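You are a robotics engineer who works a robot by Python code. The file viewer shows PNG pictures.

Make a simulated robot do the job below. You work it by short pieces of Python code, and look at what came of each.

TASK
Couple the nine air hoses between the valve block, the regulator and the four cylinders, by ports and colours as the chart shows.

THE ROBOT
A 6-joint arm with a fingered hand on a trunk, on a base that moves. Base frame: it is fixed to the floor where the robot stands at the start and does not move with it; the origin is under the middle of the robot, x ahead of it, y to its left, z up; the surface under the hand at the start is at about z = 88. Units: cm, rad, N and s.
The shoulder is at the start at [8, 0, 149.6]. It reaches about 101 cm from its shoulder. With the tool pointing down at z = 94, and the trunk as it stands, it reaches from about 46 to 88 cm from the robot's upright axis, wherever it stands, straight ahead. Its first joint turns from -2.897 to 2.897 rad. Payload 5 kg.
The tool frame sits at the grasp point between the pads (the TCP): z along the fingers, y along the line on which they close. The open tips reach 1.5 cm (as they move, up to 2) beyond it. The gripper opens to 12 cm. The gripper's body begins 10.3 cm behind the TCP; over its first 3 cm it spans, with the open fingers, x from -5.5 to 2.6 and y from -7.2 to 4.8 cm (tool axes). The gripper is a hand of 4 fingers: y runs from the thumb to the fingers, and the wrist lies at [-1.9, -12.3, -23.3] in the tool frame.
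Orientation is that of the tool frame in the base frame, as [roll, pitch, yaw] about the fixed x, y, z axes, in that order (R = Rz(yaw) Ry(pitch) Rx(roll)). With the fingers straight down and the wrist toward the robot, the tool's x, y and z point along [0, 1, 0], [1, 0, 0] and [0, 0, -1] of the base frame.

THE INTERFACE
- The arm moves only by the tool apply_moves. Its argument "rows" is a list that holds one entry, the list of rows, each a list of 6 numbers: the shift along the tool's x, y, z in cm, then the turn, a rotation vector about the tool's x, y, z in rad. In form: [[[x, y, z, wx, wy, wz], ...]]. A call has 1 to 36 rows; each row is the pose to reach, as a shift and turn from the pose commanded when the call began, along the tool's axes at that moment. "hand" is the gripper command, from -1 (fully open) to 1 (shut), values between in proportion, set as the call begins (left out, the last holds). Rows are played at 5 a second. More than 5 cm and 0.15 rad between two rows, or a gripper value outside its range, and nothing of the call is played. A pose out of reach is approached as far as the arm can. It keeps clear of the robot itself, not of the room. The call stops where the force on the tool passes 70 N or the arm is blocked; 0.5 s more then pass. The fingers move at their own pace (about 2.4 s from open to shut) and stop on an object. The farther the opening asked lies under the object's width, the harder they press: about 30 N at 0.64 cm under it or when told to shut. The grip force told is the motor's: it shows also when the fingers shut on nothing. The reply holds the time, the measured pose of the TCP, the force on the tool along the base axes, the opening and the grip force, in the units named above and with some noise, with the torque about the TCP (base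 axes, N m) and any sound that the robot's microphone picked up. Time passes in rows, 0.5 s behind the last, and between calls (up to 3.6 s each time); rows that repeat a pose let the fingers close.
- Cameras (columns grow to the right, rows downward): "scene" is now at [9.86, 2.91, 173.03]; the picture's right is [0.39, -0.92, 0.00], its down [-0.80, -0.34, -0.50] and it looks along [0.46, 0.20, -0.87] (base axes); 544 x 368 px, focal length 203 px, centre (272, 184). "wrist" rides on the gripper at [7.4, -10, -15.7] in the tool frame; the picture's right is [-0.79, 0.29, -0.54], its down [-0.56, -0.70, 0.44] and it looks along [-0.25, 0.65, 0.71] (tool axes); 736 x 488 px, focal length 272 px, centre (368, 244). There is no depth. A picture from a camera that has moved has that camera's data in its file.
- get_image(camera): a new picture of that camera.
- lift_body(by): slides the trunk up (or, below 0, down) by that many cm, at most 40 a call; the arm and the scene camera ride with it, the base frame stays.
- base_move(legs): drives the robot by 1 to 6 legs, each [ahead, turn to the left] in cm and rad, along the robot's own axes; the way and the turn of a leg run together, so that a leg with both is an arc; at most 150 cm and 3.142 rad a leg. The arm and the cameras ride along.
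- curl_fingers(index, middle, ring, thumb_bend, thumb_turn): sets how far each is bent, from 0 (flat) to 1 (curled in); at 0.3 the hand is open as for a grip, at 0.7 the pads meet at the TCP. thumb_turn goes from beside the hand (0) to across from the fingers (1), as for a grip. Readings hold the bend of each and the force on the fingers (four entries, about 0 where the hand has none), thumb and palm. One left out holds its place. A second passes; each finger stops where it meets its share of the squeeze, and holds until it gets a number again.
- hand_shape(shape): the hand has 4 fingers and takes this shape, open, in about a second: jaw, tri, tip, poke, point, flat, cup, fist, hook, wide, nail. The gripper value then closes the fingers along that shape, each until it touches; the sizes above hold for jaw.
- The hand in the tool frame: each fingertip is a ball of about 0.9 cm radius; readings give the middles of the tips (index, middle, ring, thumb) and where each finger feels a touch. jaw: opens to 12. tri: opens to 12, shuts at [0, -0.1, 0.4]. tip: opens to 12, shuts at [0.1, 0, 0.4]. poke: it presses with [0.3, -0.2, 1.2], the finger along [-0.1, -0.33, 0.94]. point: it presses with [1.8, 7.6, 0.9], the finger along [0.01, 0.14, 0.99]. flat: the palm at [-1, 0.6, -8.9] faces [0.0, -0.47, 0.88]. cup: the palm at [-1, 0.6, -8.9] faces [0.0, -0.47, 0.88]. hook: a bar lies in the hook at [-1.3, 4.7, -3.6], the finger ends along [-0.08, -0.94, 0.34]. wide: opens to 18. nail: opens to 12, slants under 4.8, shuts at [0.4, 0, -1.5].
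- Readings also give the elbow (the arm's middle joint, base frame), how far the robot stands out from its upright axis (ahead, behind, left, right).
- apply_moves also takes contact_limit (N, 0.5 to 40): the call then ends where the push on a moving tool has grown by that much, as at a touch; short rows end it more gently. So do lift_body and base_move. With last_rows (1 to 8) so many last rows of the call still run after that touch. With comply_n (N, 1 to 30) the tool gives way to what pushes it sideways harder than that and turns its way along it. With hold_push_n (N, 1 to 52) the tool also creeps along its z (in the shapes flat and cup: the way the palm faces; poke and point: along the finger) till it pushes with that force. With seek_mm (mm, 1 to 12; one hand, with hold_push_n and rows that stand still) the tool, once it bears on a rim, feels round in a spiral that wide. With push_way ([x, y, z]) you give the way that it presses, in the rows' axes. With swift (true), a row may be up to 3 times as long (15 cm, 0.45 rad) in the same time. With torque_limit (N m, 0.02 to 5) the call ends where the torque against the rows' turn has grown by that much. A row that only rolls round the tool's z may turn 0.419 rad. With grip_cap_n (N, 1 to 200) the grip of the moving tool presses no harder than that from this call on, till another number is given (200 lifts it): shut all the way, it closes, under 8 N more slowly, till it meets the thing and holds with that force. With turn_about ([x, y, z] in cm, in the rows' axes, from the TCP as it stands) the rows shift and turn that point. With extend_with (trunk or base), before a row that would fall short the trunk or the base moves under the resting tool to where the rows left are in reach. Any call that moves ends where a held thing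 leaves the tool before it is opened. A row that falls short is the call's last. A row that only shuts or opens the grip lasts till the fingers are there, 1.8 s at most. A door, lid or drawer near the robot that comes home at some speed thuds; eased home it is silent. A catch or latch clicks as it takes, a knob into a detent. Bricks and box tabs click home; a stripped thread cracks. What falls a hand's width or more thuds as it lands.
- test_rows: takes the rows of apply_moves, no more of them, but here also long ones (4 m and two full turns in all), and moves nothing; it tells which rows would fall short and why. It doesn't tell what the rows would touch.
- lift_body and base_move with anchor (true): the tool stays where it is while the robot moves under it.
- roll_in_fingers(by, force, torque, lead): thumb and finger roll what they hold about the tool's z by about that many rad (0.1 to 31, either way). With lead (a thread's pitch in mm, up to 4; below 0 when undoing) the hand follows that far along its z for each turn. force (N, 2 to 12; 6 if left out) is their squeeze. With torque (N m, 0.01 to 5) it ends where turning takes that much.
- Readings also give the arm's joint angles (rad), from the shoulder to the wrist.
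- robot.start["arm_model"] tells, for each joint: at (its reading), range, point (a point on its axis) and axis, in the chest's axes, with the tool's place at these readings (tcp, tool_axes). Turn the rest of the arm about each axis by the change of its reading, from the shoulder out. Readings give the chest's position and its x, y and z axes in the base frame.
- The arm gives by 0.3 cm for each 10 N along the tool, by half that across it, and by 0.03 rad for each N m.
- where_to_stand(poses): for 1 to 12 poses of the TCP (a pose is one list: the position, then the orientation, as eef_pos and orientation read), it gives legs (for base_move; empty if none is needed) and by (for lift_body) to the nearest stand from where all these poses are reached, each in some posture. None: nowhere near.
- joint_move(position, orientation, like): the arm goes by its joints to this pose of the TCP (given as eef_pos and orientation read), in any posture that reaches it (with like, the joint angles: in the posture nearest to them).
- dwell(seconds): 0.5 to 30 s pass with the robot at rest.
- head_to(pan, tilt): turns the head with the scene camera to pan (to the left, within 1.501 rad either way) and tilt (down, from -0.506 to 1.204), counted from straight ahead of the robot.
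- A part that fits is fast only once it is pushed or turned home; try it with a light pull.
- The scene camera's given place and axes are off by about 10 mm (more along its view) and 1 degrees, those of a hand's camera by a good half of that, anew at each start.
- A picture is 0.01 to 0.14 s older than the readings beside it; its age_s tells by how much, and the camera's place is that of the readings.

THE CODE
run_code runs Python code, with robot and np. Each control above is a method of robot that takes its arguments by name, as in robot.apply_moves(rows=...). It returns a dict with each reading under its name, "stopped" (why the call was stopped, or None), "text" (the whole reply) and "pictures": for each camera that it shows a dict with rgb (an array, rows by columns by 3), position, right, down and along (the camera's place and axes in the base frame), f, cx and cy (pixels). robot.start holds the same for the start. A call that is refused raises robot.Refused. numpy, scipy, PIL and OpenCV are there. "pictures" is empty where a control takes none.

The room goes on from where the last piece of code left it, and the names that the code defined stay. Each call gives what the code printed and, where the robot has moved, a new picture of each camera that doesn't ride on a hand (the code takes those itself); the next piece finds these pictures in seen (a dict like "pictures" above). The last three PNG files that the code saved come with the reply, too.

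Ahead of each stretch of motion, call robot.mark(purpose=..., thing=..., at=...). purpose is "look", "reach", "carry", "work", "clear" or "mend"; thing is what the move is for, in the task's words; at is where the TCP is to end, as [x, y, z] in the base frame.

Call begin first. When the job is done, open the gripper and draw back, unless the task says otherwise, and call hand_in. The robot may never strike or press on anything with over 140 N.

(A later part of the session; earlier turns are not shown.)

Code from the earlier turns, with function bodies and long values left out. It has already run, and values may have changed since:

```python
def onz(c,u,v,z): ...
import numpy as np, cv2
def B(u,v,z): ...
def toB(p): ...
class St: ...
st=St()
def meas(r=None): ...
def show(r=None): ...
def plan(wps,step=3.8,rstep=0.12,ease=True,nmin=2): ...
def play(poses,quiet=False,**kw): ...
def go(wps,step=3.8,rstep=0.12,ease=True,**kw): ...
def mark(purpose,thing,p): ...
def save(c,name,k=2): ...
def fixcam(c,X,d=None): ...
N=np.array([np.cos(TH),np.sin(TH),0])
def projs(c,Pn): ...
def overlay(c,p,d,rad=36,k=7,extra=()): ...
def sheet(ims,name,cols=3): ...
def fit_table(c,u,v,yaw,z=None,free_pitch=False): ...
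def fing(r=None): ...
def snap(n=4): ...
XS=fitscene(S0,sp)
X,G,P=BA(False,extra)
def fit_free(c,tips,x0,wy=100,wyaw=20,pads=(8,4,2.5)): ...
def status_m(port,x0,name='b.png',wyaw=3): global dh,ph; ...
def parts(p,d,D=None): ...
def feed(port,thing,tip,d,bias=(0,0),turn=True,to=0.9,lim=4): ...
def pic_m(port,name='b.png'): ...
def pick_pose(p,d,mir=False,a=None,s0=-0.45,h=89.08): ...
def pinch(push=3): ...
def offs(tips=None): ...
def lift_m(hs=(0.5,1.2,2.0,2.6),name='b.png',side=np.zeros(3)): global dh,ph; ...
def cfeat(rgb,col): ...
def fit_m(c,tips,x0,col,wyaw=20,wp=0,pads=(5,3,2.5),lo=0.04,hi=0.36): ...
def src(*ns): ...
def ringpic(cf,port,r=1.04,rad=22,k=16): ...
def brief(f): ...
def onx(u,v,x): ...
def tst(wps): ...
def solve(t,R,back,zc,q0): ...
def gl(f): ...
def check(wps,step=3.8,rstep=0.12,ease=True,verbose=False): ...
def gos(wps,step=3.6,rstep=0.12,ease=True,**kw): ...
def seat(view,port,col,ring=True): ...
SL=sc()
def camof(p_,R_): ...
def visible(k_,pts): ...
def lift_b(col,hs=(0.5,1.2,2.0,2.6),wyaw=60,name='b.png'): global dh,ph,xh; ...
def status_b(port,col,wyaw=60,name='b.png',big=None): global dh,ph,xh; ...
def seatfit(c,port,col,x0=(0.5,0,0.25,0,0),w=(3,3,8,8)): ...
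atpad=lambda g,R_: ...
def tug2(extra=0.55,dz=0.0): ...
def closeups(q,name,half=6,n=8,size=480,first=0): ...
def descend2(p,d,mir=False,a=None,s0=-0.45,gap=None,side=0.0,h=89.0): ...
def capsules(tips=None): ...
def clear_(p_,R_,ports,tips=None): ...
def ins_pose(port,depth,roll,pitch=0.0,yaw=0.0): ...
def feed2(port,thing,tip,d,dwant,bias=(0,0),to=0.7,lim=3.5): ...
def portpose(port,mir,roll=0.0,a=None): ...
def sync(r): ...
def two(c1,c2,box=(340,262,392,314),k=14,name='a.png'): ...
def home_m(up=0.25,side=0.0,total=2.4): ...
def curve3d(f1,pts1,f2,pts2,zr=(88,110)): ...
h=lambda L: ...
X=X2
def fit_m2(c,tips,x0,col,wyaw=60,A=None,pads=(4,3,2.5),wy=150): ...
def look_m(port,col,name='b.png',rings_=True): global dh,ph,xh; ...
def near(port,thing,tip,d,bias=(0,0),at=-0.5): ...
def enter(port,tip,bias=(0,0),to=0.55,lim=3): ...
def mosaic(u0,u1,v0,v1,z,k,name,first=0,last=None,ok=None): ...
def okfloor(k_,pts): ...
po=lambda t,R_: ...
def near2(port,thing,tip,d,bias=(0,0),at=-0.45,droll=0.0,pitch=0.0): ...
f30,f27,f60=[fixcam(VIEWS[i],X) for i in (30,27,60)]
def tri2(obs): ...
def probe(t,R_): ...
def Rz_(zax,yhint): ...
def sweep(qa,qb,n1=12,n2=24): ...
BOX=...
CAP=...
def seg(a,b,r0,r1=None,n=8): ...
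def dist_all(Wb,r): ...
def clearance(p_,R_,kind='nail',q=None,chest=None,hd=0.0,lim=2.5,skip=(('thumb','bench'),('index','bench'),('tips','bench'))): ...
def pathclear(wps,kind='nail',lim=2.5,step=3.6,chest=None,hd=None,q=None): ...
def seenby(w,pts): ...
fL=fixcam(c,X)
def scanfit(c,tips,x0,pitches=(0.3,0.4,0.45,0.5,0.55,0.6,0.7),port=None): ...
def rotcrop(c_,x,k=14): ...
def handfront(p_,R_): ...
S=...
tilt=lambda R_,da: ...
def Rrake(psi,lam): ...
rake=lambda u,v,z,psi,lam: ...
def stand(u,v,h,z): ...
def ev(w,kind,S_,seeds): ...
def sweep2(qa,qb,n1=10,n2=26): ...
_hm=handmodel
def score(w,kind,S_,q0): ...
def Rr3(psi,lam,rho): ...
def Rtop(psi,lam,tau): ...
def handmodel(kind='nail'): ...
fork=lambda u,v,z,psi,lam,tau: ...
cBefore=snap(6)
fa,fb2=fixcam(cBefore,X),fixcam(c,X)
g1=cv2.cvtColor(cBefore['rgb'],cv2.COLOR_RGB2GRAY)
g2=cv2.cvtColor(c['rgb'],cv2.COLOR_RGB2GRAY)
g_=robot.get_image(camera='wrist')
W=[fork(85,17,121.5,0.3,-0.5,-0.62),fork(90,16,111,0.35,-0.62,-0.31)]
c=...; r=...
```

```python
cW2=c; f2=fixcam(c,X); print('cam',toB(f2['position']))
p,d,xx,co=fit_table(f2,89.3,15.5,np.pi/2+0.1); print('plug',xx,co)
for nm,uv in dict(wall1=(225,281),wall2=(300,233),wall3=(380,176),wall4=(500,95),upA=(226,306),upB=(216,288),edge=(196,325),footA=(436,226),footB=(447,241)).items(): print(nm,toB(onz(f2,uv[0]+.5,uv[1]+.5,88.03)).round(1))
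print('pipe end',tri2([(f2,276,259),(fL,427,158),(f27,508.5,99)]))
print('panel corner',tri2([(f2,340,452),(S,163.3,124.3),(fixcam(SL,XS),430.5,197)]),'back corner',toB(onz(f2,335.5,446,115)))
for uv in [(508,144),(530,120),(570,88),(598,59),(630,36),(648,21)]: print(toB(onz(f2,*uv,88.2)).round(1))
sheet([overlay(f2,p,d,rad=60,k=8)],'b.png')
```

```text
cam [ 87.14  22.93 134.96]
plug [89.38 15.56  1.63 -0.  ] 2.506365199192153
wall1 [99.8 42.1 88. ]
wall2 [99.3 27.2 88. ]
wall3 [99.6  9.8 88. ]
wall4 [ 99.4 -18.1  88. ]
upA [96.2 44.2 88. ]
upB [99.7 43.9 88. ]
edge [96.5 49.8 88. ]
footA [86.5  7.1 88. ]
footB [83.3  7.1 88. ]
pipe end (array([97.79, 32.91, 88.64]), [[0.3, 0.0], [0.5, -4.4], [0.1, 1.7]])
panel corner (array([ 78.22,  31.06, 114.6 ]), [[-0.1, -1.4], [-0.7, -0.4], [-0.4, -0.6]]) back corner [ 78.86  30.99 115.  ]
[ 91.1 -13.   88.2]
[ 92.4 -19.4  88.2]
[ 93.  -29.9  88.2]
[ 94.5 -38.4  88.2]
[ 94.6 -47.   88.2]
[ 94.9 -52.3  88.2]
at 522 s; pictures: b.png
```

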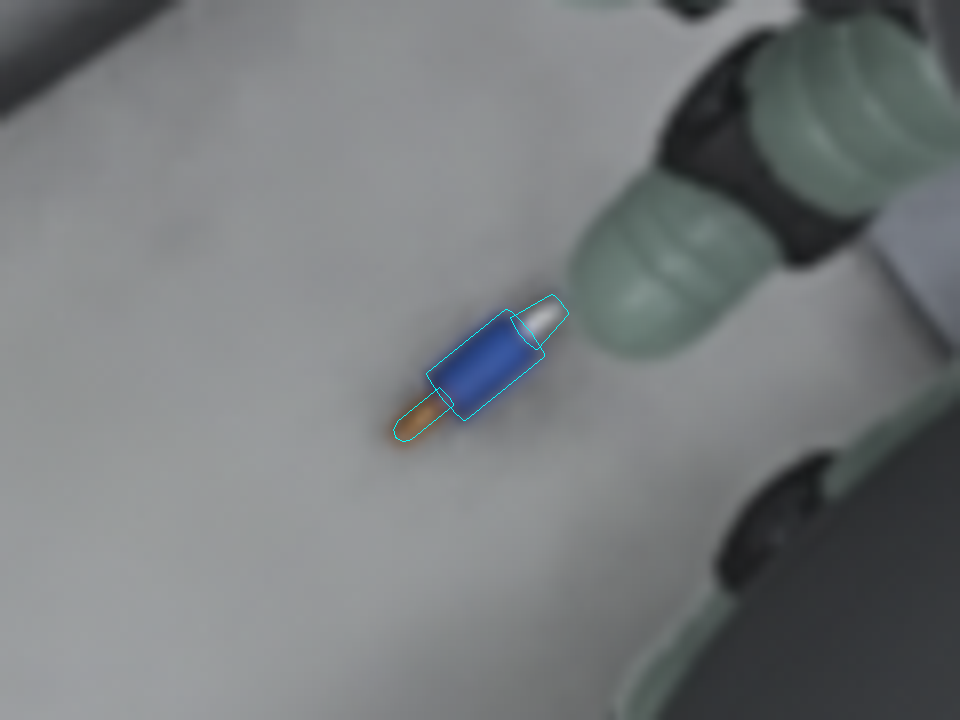

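```python
BOX['wall']=((99.2,110),(-80,50),(88,220)); BOX['upright']=((95.3,100),(43.2,48),(88,220)); BOX['post']=((79,83.5),(2,7.3),(88,148)); BOX['foot']=((79,88),(1.5,7.6),(88,90))
CAP['pipe3']=((76.3,32.3,91.5),(98,33,88.8),0.5)
TIPY,TIPZ=10.25,-1.45; FORK=np.array([-0.06,TIPY,TIPZ])
W=[fork(90,14.3,101,0.35,-0.65,-0.14),fork(89.6,13.2,95,0.35,-0.66,-0.05)]; WE=fork(89.55,13.2,89.1,0.35,-0.66,0.0)
pathclear(W+[WE],'rake',3.5,2.0)
if check(W,step=2.0,rstep=0.08):
    r=go(W,step=2.0,rstep=0.08); fing()
    c=snap(8); save(c,'a.png'); pm,Rm=meas(); tips=np.array(r['fingertips']); print('tips',[toB(pm+Rm@t).round(2) for t in tips])
    f3=fixcam(c,X); p,d,xx,co=fit_table(f3,89.38,15.56,1.63); print('plug',xx,co); sheet([overlay(f3,p,d,rad=60,k=8)],'b.png')
```

```text
[(1.6, ('fore', 'panel'), 13), (1.9, ('body', 'panel'), 7), (2.1, ('cam', 'wall'), 13), (2.6, ('neck', 'panel'), 8), (3.1, ('others', 'bench'), 13), (3.3, ('fore', 'chart'), 8)] 14
rows 11 qmin [ 0.65  0.58  1.03  0.03 -1.9   1.27] qmax [ 0.67  0.66  1.61  0.06 -1.65  1.33] err 0.0 elbow zmin 123 umax 51
t 524.6 B [ 86.13  21.47 100.15] err [-0.21 -0.11  0.01] rot 0.007 F [ 0.08 -0.27  0.3 ] gap 11.27 ff 0.2 stop None {}
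['bend: [0.08, 0.11, 0.5, 0.5, 1.0]', 'finger forces: [0.1, 0.1, 0.0, 0.0, 0.0, 0.1]', 'fingertips: [[1.27, 10.42, -1.81], [-1.41, 10.8, -0.69], [-3.45, 4.01, -0.06], [0.27, -2.27, -1.64]]']
tips [array([90.74, 13.24, 95.19]), array([88.14, 12.71, 93.96]), array([84.09, 17.33, 97.56]), array([ 85.99,  22.24, 102.85])]
plug [89.34 15.57  1.65 -0.  ] 2.5335162042850965
at 525 s; pictures: scene, a.png, b.png
```

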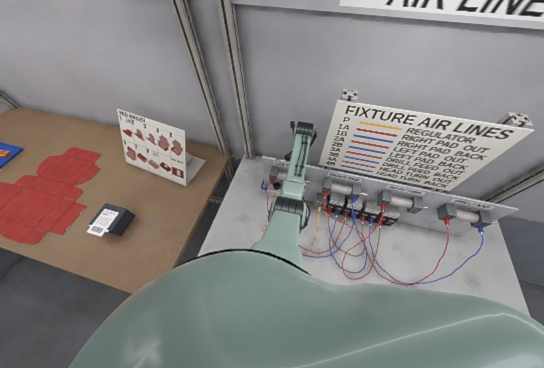

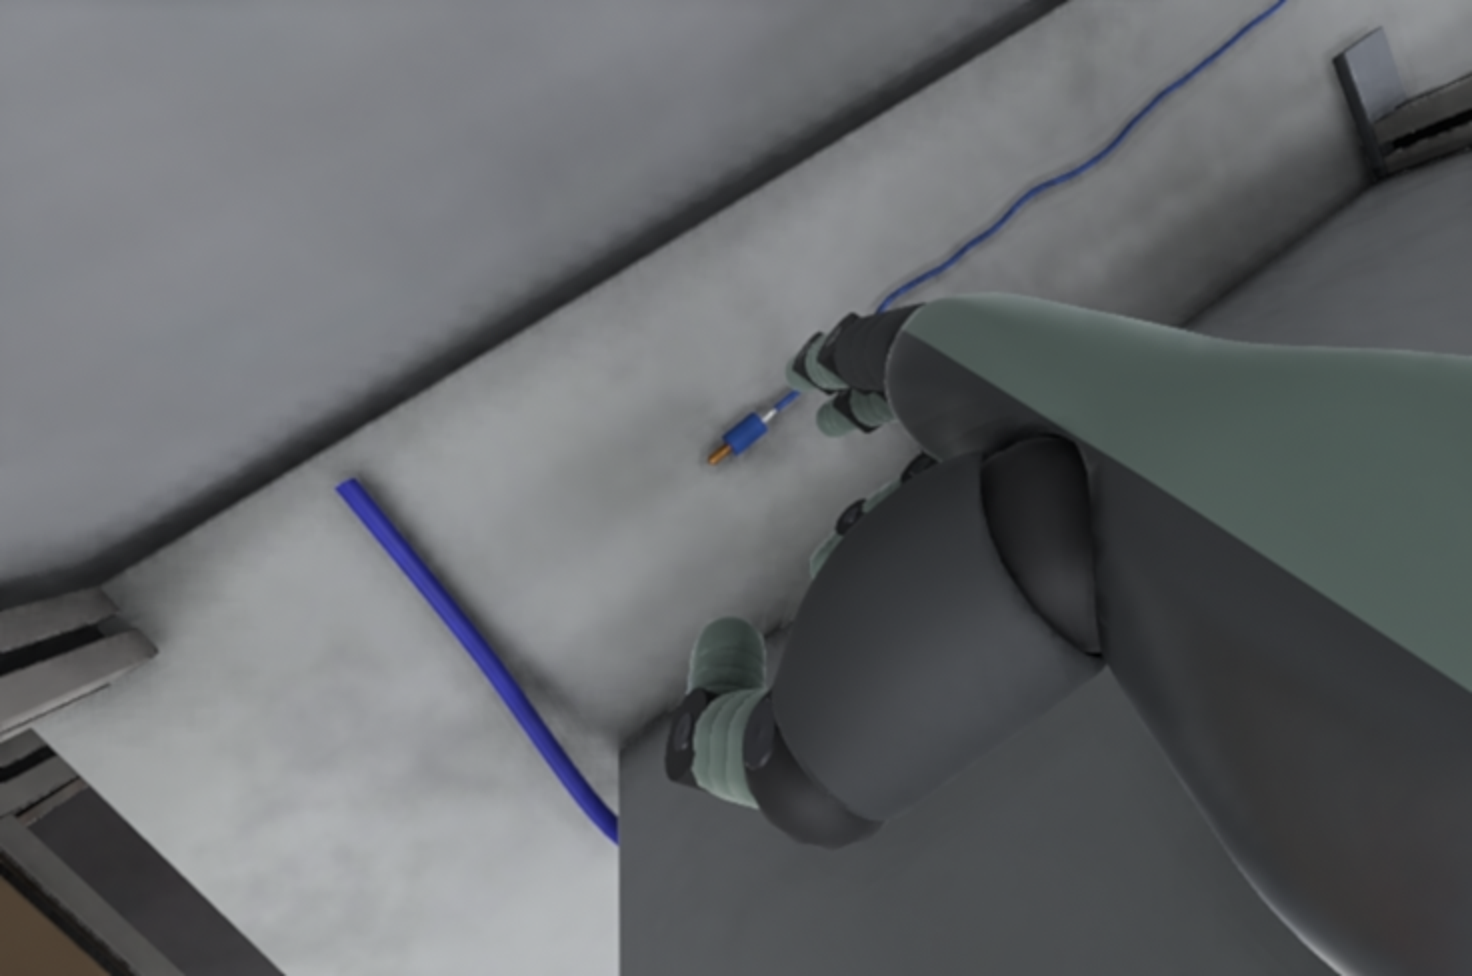

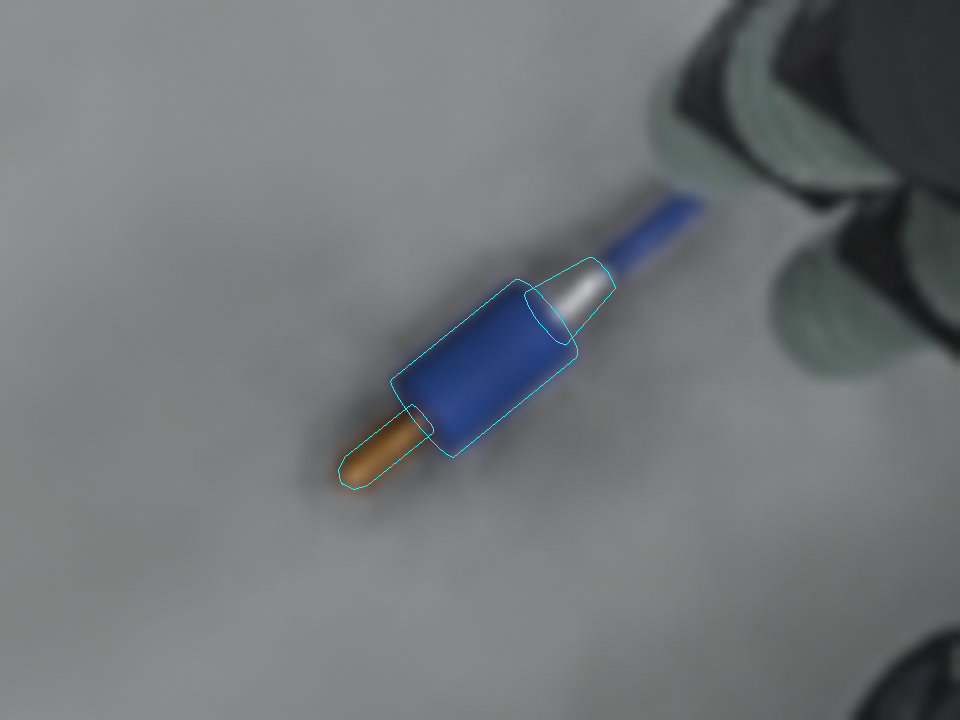

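```python
r=robot.curl_fingers(ring=0.14); st.r=r; st.log.append(r['text'])
TIPY,TIPZ=10.55,-0.8; FORK=np.array([-2.5,TIPY,TIPZ])
_hm2=handmodel
def handmodel(kind='nail'):
    o=_hm('nail')
    if kind=='rake':
        m=np.array([4+(TIPY-4)*0.6+0.3,-7.5+(TIPZ+7.5)*0.5]); o.pop('index')
        o['others']=np.concatenate([seg((x,4,-7.5),(x,*m),1.1) for x in (0.9,-1.4,-3.6)])
        o['tips']=np.concatenate([seg((x,m[0],m[1]),(x,TIPY,TIPZ+dz),1.0,0.9) for x,dz in ((1.2,-1),(-1.4,0.1),(-3.6,-0.2))])
    return o
SBn=(np.array(st.r['chest position']),st.r['robot x, y, heading'][2]); qn=np.array(st.r['joint angles'])
for psi,tau in ((0.35,-0.06),(0.35,-0.09),(0.25,-0.09),(0.25,-0.12),(0.15,-0.12)):
    print(psi,tau,*ev(fork(89.55,13.0,89.1,psi,-0.66,tau),'rake',SBn,[qn])[1:]); print('   end',*ev(fork(89.9,23.0,89.1,psi,-0.66,tau),'rake',SBn,[qn])[1:])
w=fork(89.55,12.9,91.7,0.28,-0.66,-0.1)
r=go([w],step=1.2,rstep=0.05); fing(); pm,Rm=meas(); tips=np.array(r['fingertips']); print('tips',[toB(pm+Rm@t).round(2) for t in tips])
c=snap(8); f3=fixcam(c,X); p,d,xx,co=fit_table(f3,89.38,15.56,1.63); print('plug',xx,co); sheet([overlay(f3,p,d,rad=60,k=8)],'b.png')
```

```text
0.35 -0.06 q [ 0.67  0.76  0.69  0.03 -1.4   1.27] e 0.00 elbow [ 54.  15. 129.] wrist [ 86.8  16.5 120.9] [(1.4, 'cam', 'wall'), (2.3, 'fore', 'panel')]
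   end q [ 0.52  0.87  0.49  0.02 -1.3   1.42] e 0.00 elbow [ 56.  20. 132.] wrist [ 87.2  26.5 120.9] [(1.1, 'cam', 'wall')]
0.35 -0.09 q [ 0.67  0.72  0.77  0.04 -1.41  1.27] e 0.00 elbow [ 52.  15. 127.] wrist [ 85.9  16.2 120.8] [(1.9, 'fore', 'panel'), (2.2, 'cam', 'wall')]
   end q [ 0.52  0.8   0.61  0.03 -1.33  1.42] e 0.00 elbow [ 54.  20. 130.] wrist [ 86.3  26.2 120.8] [(1.9, 'cam', 'wall'), (2.5, 'fore', 'panel')]
0.25 -0.09 q [ 0.67  0.74  0.74  0.03 -1.39  1.37] e 0.00 elbow [ 53.  15. 128.] wrist [ 86.3  16.6 120.8] [(1.3, 'cam', 'wall'), (2.1, 'fore', 'panel')]
   end q [ 0.52  0.83  0.56  0.02 -1.3   1.52] e 0.00 elbow [ 55.  20. 131.] wrist [ 86.6  26.6 120.8] [(0.9, 'cam', 'wall'), (2.7, 'fore', 'panel')]
0.25 -0.12 q [ 0.67  0.7   0.82  0.04 -1.4   1.37] e 0.00 elbow [ 52.  15. 127.] wrist [ 85.3  16.3 120.7] [(1.7, 'fore', 'panel'), (2.1, 'cam', 'wall')]
   end q [ 0.52  0.77  0.67  0.02 -1.32  1.52] e 0.00 elbow [ 53.  19. 129.] wrist [ 85.7  26.3 120.7] [(1.8, 'cam', 'wall'), (2.2, 'fore', 'panel')]
0.15 -0.12 q [ 0.66  0.71  0.79  0.03 -1.38  1.47] e 0.00 elbow [ 52.  15. 127.] wrist [ 85.7  16.7 120.7] [(1.3, 'cam', 'wall'), (1.8, 'fore', 'panel')]
   end q [ 0.51  0.8   0.62  0.01 -1.3   1.63] e 0.00 elbow [ 54.  20. 130.] wrist [ 86.   26.7 120.7] [(0.9, 'cam', 'wall'), (2.3, 'fore', 'panel')]
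t 527.4 B [88.78 21.84 97.96] err [-0.16 -0.07  0.2 ] rot 0.005 F [ 0.77  0.37 -0.6 ] gap 11.26 ff 0.1 stop None {}
['bend: [0.08, 0.11, 0.14, 0.48, 1.0]', 'finger forces: [0.1, 0.0, 0.0, 0.1, 0.0, 0.0]', 'fingertips: [[1.27, 10.42, -1.81], [-1.41, 10.8, -0.69], [-3.79, 9.68, -1.12], [0.27, -2.27, -1.64]]']
tips [array([93.03, 13.33, 93.17]), array([90.46, 12.99, 91.8 ]), array([87.91, 12.91, 92.59]), array([ 88.57,  22.61, 100.66])]
plug [89.4  15.51  1.65 -0.  ] 3.026316924641217
at 527 s; pictures: scene, b.png
```

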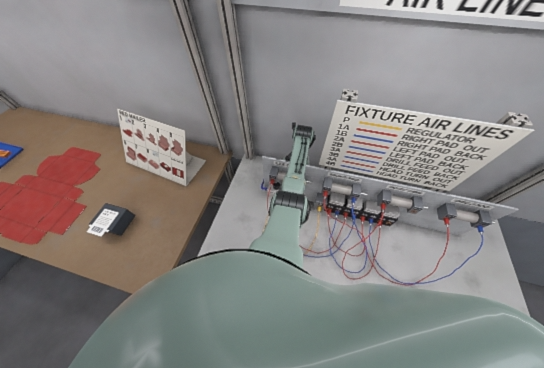

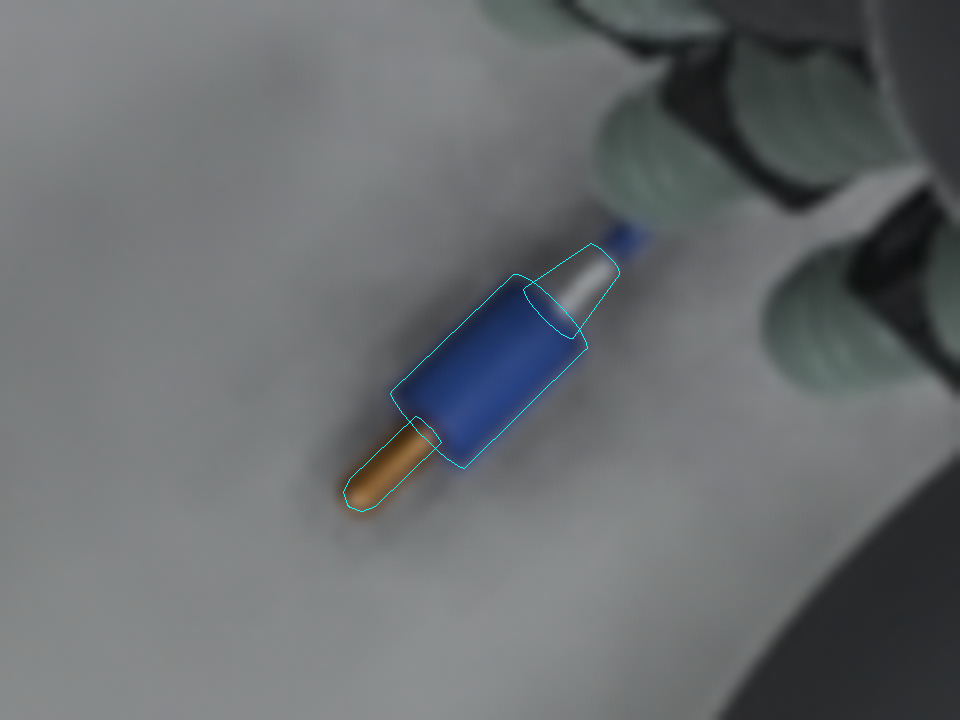

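```python
print(st.r['text'])
c=snap(4); save(c,'w.png',k=2)
s=robot.get_image(camera='scene'); 
from PIL import Image
Image.fromarray(s['pictures']['scene']['rgb']).resize((1088,736),Image.LANCZOS).save('s.png')
print(toB(st.p))
import inspect
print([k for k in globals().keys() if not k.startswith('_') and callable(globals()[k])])
```

```text
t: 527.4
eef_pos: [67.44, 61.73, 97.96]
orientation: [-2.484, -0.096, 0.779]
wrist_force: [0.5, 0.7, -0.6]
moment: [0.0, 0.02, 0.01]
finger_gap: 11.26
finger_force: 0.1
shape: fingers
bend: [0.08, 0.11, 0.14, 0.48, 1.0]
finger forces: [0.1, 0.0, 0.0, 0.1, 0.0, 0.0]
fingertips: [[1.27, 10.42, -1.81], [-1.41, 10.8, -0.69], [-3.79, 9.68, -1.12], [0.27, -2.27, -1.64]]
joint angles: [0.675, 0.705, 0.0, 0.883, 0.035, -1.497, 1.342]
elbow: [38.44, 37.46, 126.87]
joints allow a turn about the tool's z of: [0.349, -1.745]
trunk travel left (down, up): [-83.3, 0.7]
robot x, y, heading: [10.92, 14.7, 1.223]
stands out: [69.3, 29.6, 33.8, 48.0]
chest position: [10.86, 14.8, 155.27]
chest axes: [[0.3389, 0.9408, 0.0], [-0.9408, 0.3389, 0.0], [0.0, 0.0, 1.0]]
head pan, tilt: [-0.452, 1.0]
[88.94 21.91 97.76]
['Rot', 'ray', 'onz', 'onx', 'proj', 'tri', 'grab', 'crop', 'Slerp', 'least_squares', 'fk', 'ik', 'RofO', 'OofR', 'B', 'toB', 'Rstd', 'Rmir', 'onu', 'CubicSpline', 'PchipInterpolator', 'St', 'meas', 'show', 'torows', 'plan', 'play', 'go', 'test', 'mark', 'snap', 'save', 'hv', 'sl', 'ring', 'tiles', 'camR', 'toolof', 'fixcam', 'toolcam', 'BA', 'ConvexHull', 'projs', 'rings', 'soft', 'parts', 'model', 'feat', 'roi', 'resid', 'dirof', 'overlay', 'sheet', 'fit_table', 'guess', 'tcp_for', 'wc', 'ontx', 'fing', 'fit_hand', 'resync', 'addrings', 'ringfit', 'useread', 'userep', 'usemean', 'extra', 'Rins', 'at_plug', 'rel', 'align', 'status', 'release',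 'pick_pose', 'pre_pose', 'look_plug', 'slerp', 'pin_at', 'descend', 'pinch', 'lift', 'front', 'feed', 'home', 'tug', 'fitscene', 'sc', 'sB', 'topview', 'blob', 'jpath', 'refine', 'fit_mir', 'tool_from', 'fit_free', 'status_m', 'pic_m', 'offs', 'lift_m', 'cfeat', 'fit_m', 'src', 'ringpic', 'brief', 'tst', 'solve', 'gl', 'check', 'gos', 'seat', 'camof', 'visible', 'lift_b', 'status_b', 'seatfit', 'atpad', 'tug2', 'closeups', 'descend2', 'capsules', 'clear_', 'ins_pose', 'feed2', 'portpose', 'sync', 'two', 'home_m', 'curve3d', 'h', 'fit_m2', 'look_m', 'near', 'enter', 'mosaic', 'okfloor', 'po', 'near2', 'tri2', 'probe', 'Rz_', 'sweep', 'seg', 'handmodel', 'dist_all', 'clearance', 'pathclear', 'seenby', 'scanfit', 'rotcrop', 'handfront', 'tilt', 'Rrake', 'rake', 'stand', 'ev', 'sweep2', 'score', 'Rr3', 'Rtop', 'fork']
at 527 s; pictures: w.png, s.png
```

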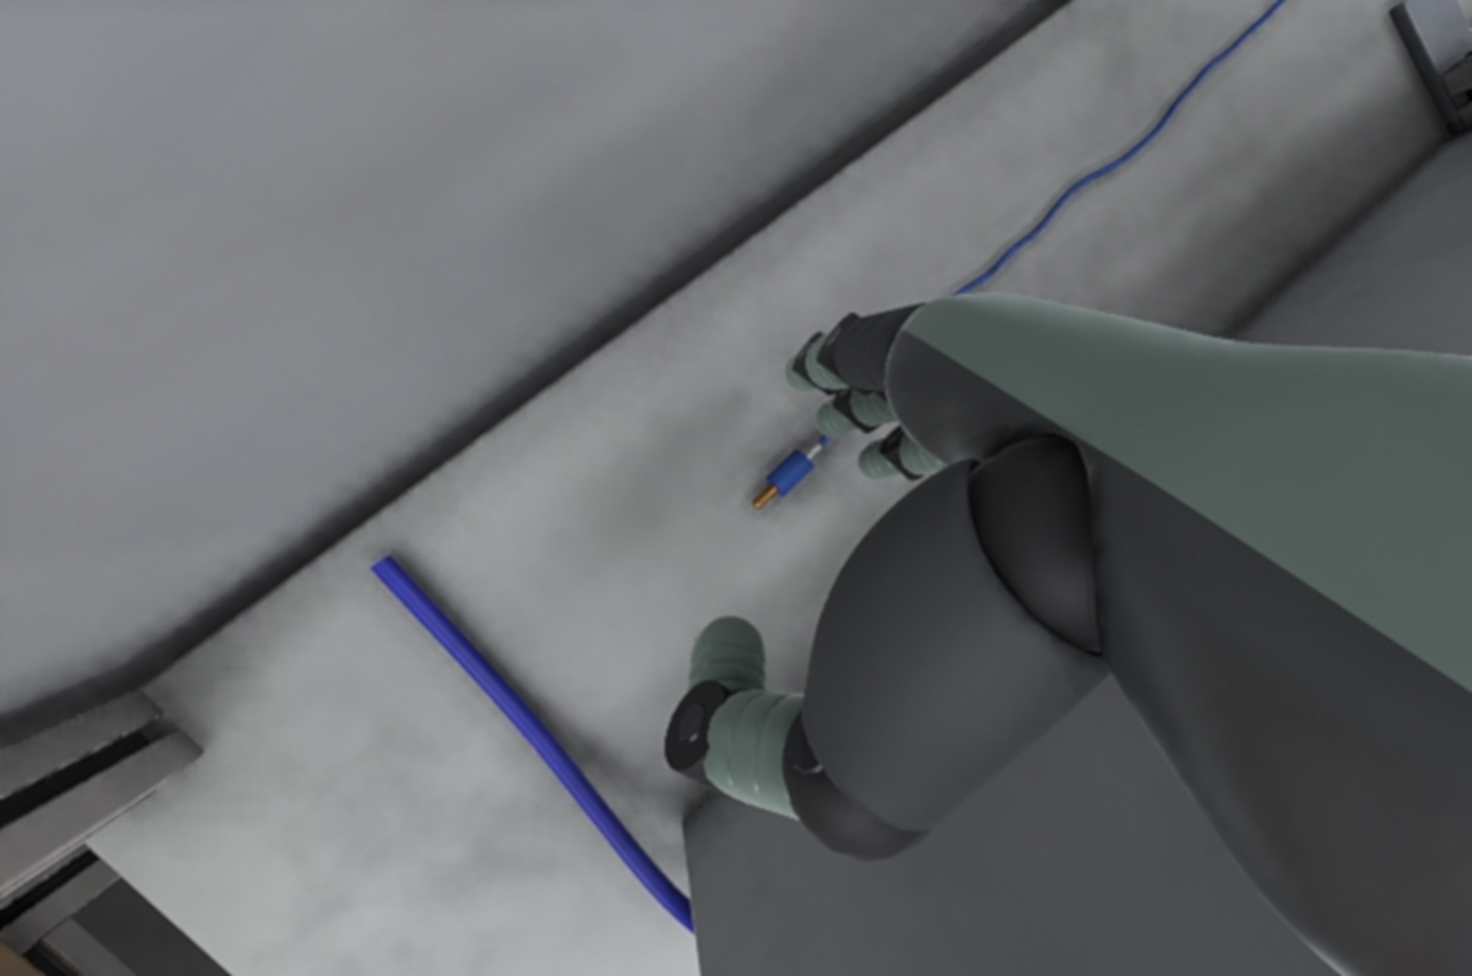

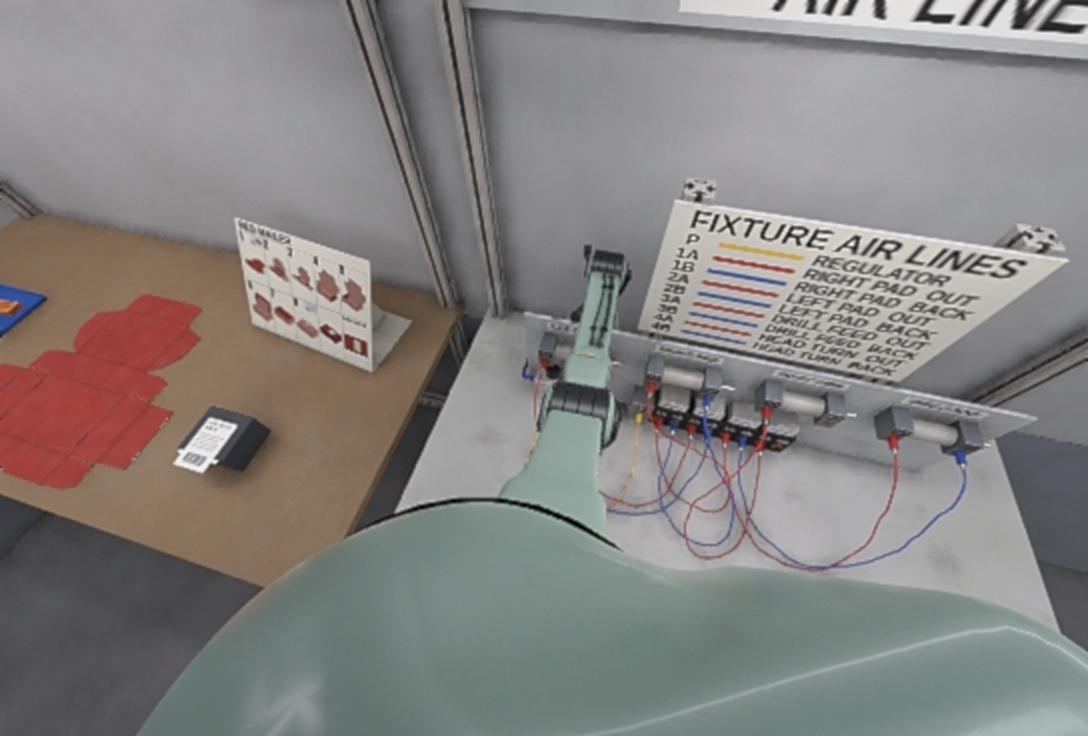

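```python
c=snap(6)
print(fit_table(c,89.4,15.5,1.65))
mark('reach','blue hose behind the panel',fork(89.6,12.7,89.1,0.28,-0.66,-0.12)[0])
r=robot.curl_fingers(middle=0.15,ring=0.14); st.r=r; st.log.append(r['text'])
pm,Rm=meas(); print(r['bend'],r['fingertips'])
for i in range(4): print(toB(pm+Rm@np.array(r['fingertips'][i])))
```

```text
(array([71.36, 56.64, 88.69]), array([-0.53,  0.85, -0.  ]), array([89.78, 15.49,  1.63, -0.  ]), np.float64(5.169727755889057))
[0.08, 0.15, 0.14, 0.48, 1.0] [[1.27, 10.42, -1.81], [-1.49, 9.95, -0.31], [-3.79, 9.68, -1.12], [0.27, -2.27, -1.64]]
[93.05 13.2  92.94]
[90.13 13.71 91.78]
[87.94 12.79 92.36]
[ 88.59  22.48 100.43]
at 528 s; pictures: scene
```

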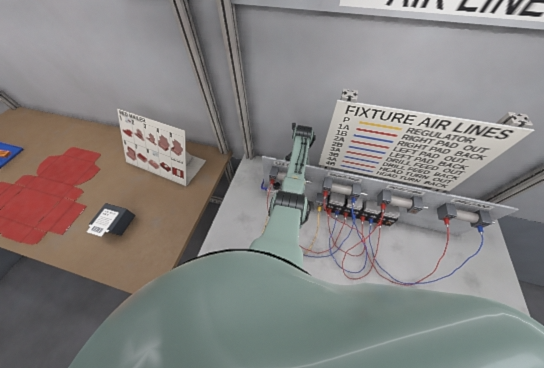

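```python
c=snap(6); pm,Rm=meas()
tips=np.array(st.r['fingertips']); print(tips)
pl,dl,xx,co=fit_table(c,89.6,15.5,1.65); print(xx,co)
from PIL import ImageDraw
im=Image.fromarray(np.clip(c['rgb'],0,255).astype(np.uint8)); k=7; x0,y0=360,140
im=im.crop((x0,y0,x0+150,y0+130)).resize((150*k,130*k),Image.BICUBIC); D=ImageDraw.Draw(im)
for i in range(3):
    w=pm+Rm@tips[i]; uv=projs(c,w[None])[0]; z_=(w-c['position'])@c['along']; rr=0.9*c['f']/z_*k; a,b=(uv[0]-x0+0.5)*k,(uv[1]-y0+0.5)*k
    D.ellipse((a-rr,b-rr,a+rr,b+rr),outline=(255,0,0)); print(toB(w))
for u_ in (89,90,91):
    for v_ in (4,8,12,16,20):
        uv=projs(c,B(u_,v_,88.4)[None])[0]; a,b=(uv[0]-x0+0.5)*k,(uv[1]-y0+0.5)*k; D.ellipse((a-2,b-2,a+2,b+2),fill=(255,255,0)); D.text((a+3,b),'%d,%d'%(u_,v_),fill=(0,0,0))
im.save('a.png')
FORK=(tips[1]+tips[2])/2; print(FORK)
S_=(st.r['chest position'],st.r['robot x, y, heading'][2]); q0=np.array(st.r['joint angles'])
for tau in (-0.1,-0.13):
  for psi in (0.2,0.28):
    for (u_,v_) in ((89.9,12.0),(89.9,17),(89.9,23)):
        w=fork(u_,v_,89.2,psi,-0.66,tau); q,s_,cl=ev(w,'rake',S_,[q0]); print(tau,psi,v_,s_,[x for x in cl if x[2]!='bench'],toB(w[0]+w[1]@tips[1]),toB(w[0]+w[1]@tips[2]))
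```

```text
[[ 1.27 10.42 -1.81]
 [-1.49  9.95 -0.31]
 [-3.79  9.68 -1.12]
 [ 0.27 -2.27 -1.64]]
[89.72 15.51  1.62  0.  ] 2.231118124725237
[93.05 13.2  92.94]
[90.13 13.71 91.78]
[87.94 12.79 92.36]
[-2.64  9.81 -0.72]
-0.1 0.2 12.0 q [ 0.69  0.76  0.68  0.03 -1.35  1.4 ] e 0.00 elbow [ 54.  14. 129.] wrist [ 86.8  15.1 120.5] [(0.5, 'cam', 'wall'), (2.0, 'fore', 'panel'), (2.2, 'fore', 'chart'), (2.6, 'tips', 'foot')] [91.03 12.37 88.91] [88.77 11.63 89.49]
-0.1 0.2 17 q [ 0.61  0.78  0.65  0.02 -1.33  1.47] e 0.00 elbow [ 54.  16. 129.] wrist [ 86.8  20.1 120.5] [(0.5, 'cam', 'wall'), (2.1, 'fore', 'panel')] [91.03 17.37 88.91] [88.77 16.63 89.49]
-0.1 0.2 23 q [ 0.52  0.84  0.53  0.01 -1.27  1.57] e 0.00 elbow [ 55.  20. 131.] wrist [ 86.8  26.1 120.5] [(0.5, 'cam', 'wall'), (2.6, 'fore', 'panel')] [91.03 23.37 88.91] [88.77 22.63 89.49]
-0.1 0.28 12.0 q [ 0.7   0.75  0.71  0.04 -1.37  1.31] e 0.00 elbow [ 53.  14. 128.] wrist [ 86.6  14.8 120.5] [(1.1, 'cam', 'wall'), (1.9, 'fore', 'panel'), (2.0, 'fore', 'chart'), (2.6, 'tips', 'foot'), (2.9, 'fore', 'post')] [91.   12.46 88.91] [88.8  11.54 89.49]
-0.1 0.28 17 q [ 0.62  0.77  0.68  0.03 -1.35  1.39] e 0.00 elbow [ 54.  16. 129.] wrist [ 86.6  19.8 120.5] [(1.1, 'cam', 'wall'), (2.0, 'fore', 'panel')] [91.   17.46 88.91] [88.8  16.54 89.49]
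-0.1 0.28 23 q [ 0.53  0.82  0.57  0.02 -1.29  1.48] e 0.00 elbow [ 54.  19. 130.] wrist [ 86.6  25.8 120.5] [(1.1, 'cam', 'wall'), (2.4, 'fore', 'panel')] [91.   23.46 88.91] [88.8  22.54 89.49]
-0.13 0.2 12.0 q [ 0.69  0.72  0.77  0.04 -1.36  1.39] e 0.00 elbow [ 52.  14. 127.] wrist [ 85.9  14.9 120.4] [(1.3, 'cam', 'wall'), (1.6, 'fore', 'panel'), (2.1, 'fore', 'chart'), (2.6, 'tips', 'foot'), (2.7, 'wrist', 'post')] [91.04 12.38 88.95] [88.76 11.62 89.45]
-0.13 0.2 17 q [ 0.62  0.73  0.74  0.03 -1.34  1.47] e 0.00 elbow [ 53.  16. 128.] wrist [ 85.9  19.9 120.4] [(1.3, 'cam', 'wall'), (1.7, 'fore', 'panel')] [91.04 17.38 88.95] [88.76 16.62 89.45]
-0.13 0.2 23 q [ 0.52  0.78  0.64  0.01 -1.3   1.57] e 0.00 elbow [ 53.  19. 129.] wrist [ 85.9  25.9 120.4] [(1.3, 'cam', 'wall'), (2.0, 'fore', 'panel')] [91.04 23.38 88.95] [88.76 22.62 89.45]
-0.13 0.28 12.0 q [ 0.7   0.71  0.78  0.05 -1.37  1.31] e 0.00 elbow [ 52.  14. 127.] wrist [ 85.7  14.5 120.4] [(1.5, 'fore', 'panel'), (1.8, 'fore', 'chart'), (2.0, 'cam', 'wall'), (2.4, 'wrist', 'post'), (2.6, 'tips', 'foot')] [91.01 12.47 88.95] [88.79 11.53 89.45]
-0.13 0.28 17 q [ 0.62  0.72  0.76  0.04 -1.36  1.39] e 0.00 elbow [ 52.  16. 127.] wrist [ 85.7  19.5 120.4] [(1.6, 'fore', 'panel'), (2.0, 'cam', 'wall')] [91.01 17.47 88.95] [88.79 16.53 89.45]
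-0.13 0.28 23 q [ 0.53  0.77  0.67  0.03 -1.31  1.48] e 0.00 elbow [ 53.  19. 129.] wrist [ 85.7  25.5 120.4] [(1.9, 'fore', 'panel'), (2.0, 'cam', 'wall')] [91.01 23.47 88.95] [88.79 22.53 89.45]
at 528 s; pictures: a.png
```

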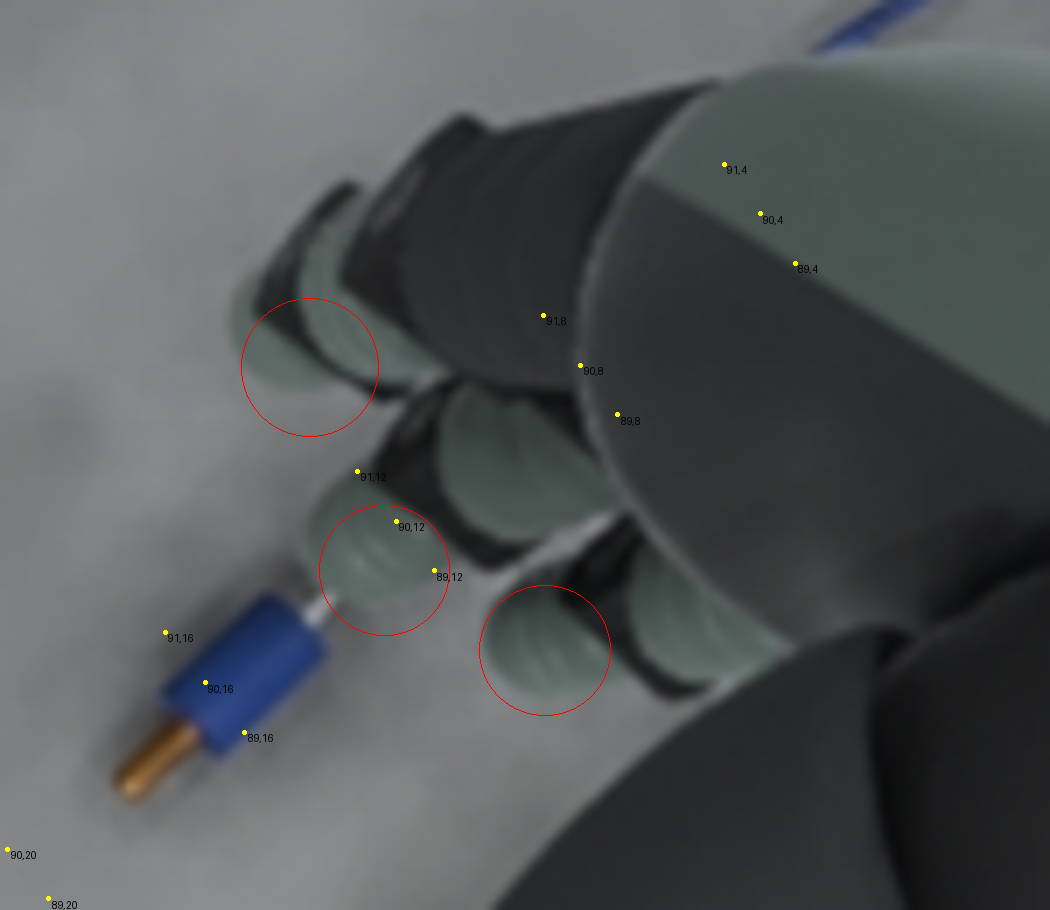

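```python
a_=(0.28,-0.66,-0.125)
w1=fork(89.65,12.1,90.6,*a_); w2=fork(89.65,12.0,89.7,*a_)
ps=plan([w1,w2],step=1.0,ease=False)+[fork(89.65,12.0,z,*a_) for z in (89.5,89.35,89.2,89.05,88.95)]
r=play(ps,contact_limit=2.0); fing()
c=snap(6); pm,Rm=meas()
print([toB(pm+Rm@np.array(t)) for t in st.r['fingertips'][1:3]], toB(pm+Rm@FORK))
print(fit_table(c,89.6,15.5,1.65)[2:])
def zoom(c,x0,y0,w,h,k,name):
    Image.fromarray(np.clip(c['rgb'],0,255).astype(np.uint8)).crop((x0,y0,x0+w,y0+h)).resize((w*k,h*k),Image.BICUBIC).save(name)
zoom(c,360,140,150,130,7,'a.png')
```

```text
t 530.8 B [89.2  20.45 95.08] err [0. 0. 0.] rot 0.000 F [0.15 0.49 1.5 ] gap 11.27 ff 0.3 stop stopped in row 7: the force on the tool changed by as much as was asked; the commanded pose now lies on the row's line, as far along as the tool got {}
['bend: [0.08, 0.15, 0.14, 0.48, 1.0]', 'finger forces: [0.1, 1.1, 0.0, 0.0, 0.1, 0.0]', 'fingertips: [[1.27, 10.42, -1.81], [-1.49, 9.95, -0.31], [-3.79, 9.68, -1.12], [0.27, -2.27, -1.64]]', 'touch: [-, [-2.03, 10.75, 0.35], -, -]']
[array([90.69, 12.51, 89.06]), array([88.47, 11.59, 89.58])] [89.58 12.05 89.32]
(array([89.61, 15.64,  1.61,  0.  ]), np.float64(3.3115800469747216))
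at 531 s; pictures: scene, a.png
```

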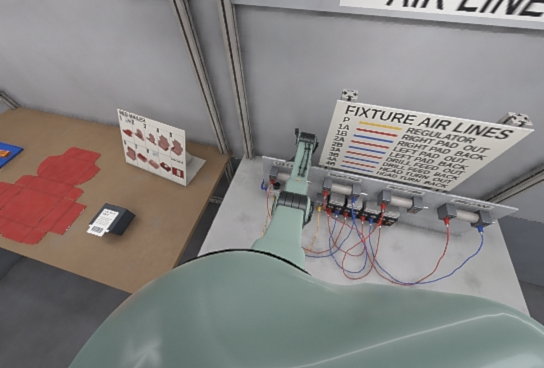

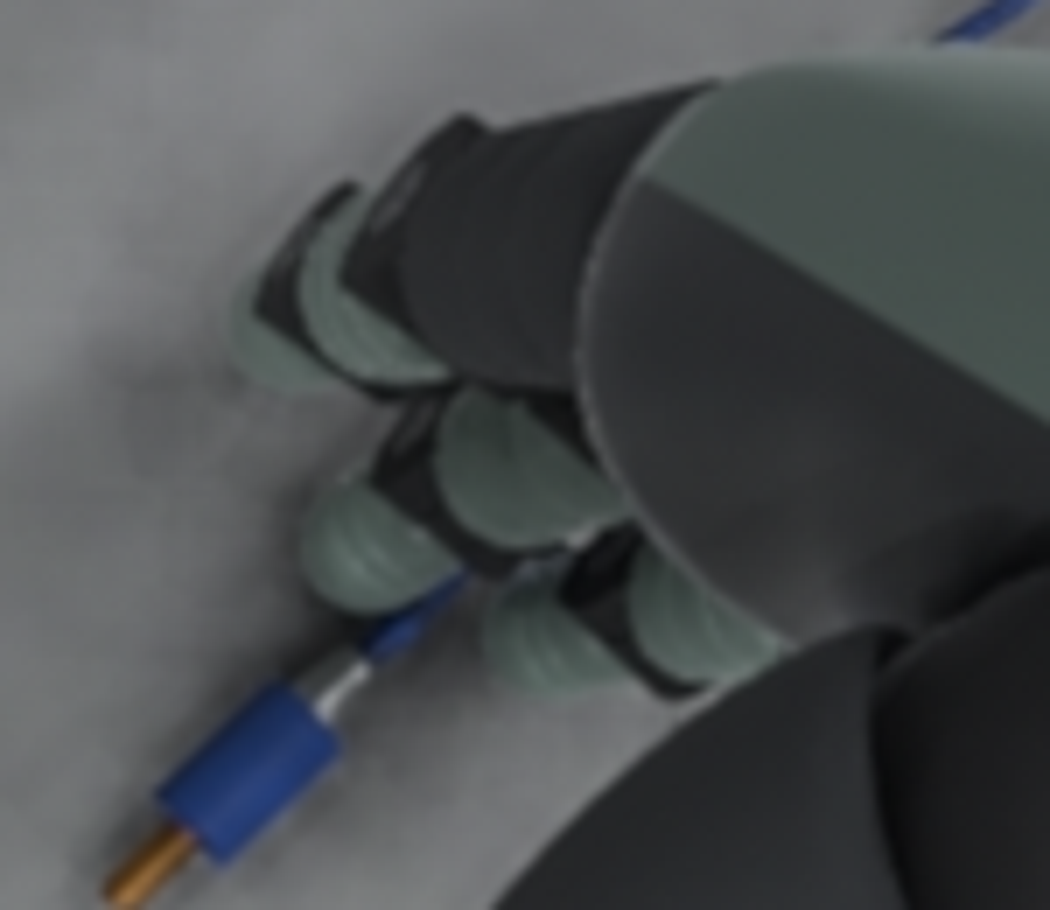

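```python
mark('work','blue hose behind the panel',fork(89.9,23,89.4,*a_)[0])
ps=[fork(89.6,12.4,89.38,*a_)]+[fork(89.6+0.03*i,12.4+0.8*i,89.38,*a_) for i in range(1,8)]
r=play(ps,contact_limit=4.0); fing()
c=snap(6); pm,Rm=meas()
print([toB(pm+Rm@np.array(t)) for t in st.r['fingertips'][1:3]], toB(pm+Rm@FORK))
zoom(c,360,140,150,130,7,'a.png'); save(c,'w.png',k=2)
```

```text
t 533.7 B [89.13 26.45 95.13] err [-0.28  0.04  0.01] rot 0.003 F [0.44 1.01 0.4 ] gap 11.27 ff 0.2 stop None {}
['bend: [0.08, 0.15, 0.14, 0.48, 1.0]', 'finger forces: [0.0, 0.0, 0.1, 0.1, 0.0, 0.0]', 'fingertips: [[1.27, 10.42, -1.81], [-1.49, 9.95, -0.31], [-3.86, 9.73, -1.23], [0.27, -2.27, -1.64]]']
[array([90.62, 18.51, 89.12]), array([88.36, 17.45, 89.69])] [89.51 18.04 89.38]
at 534 s; pictures: scene, a.png, w.png
```

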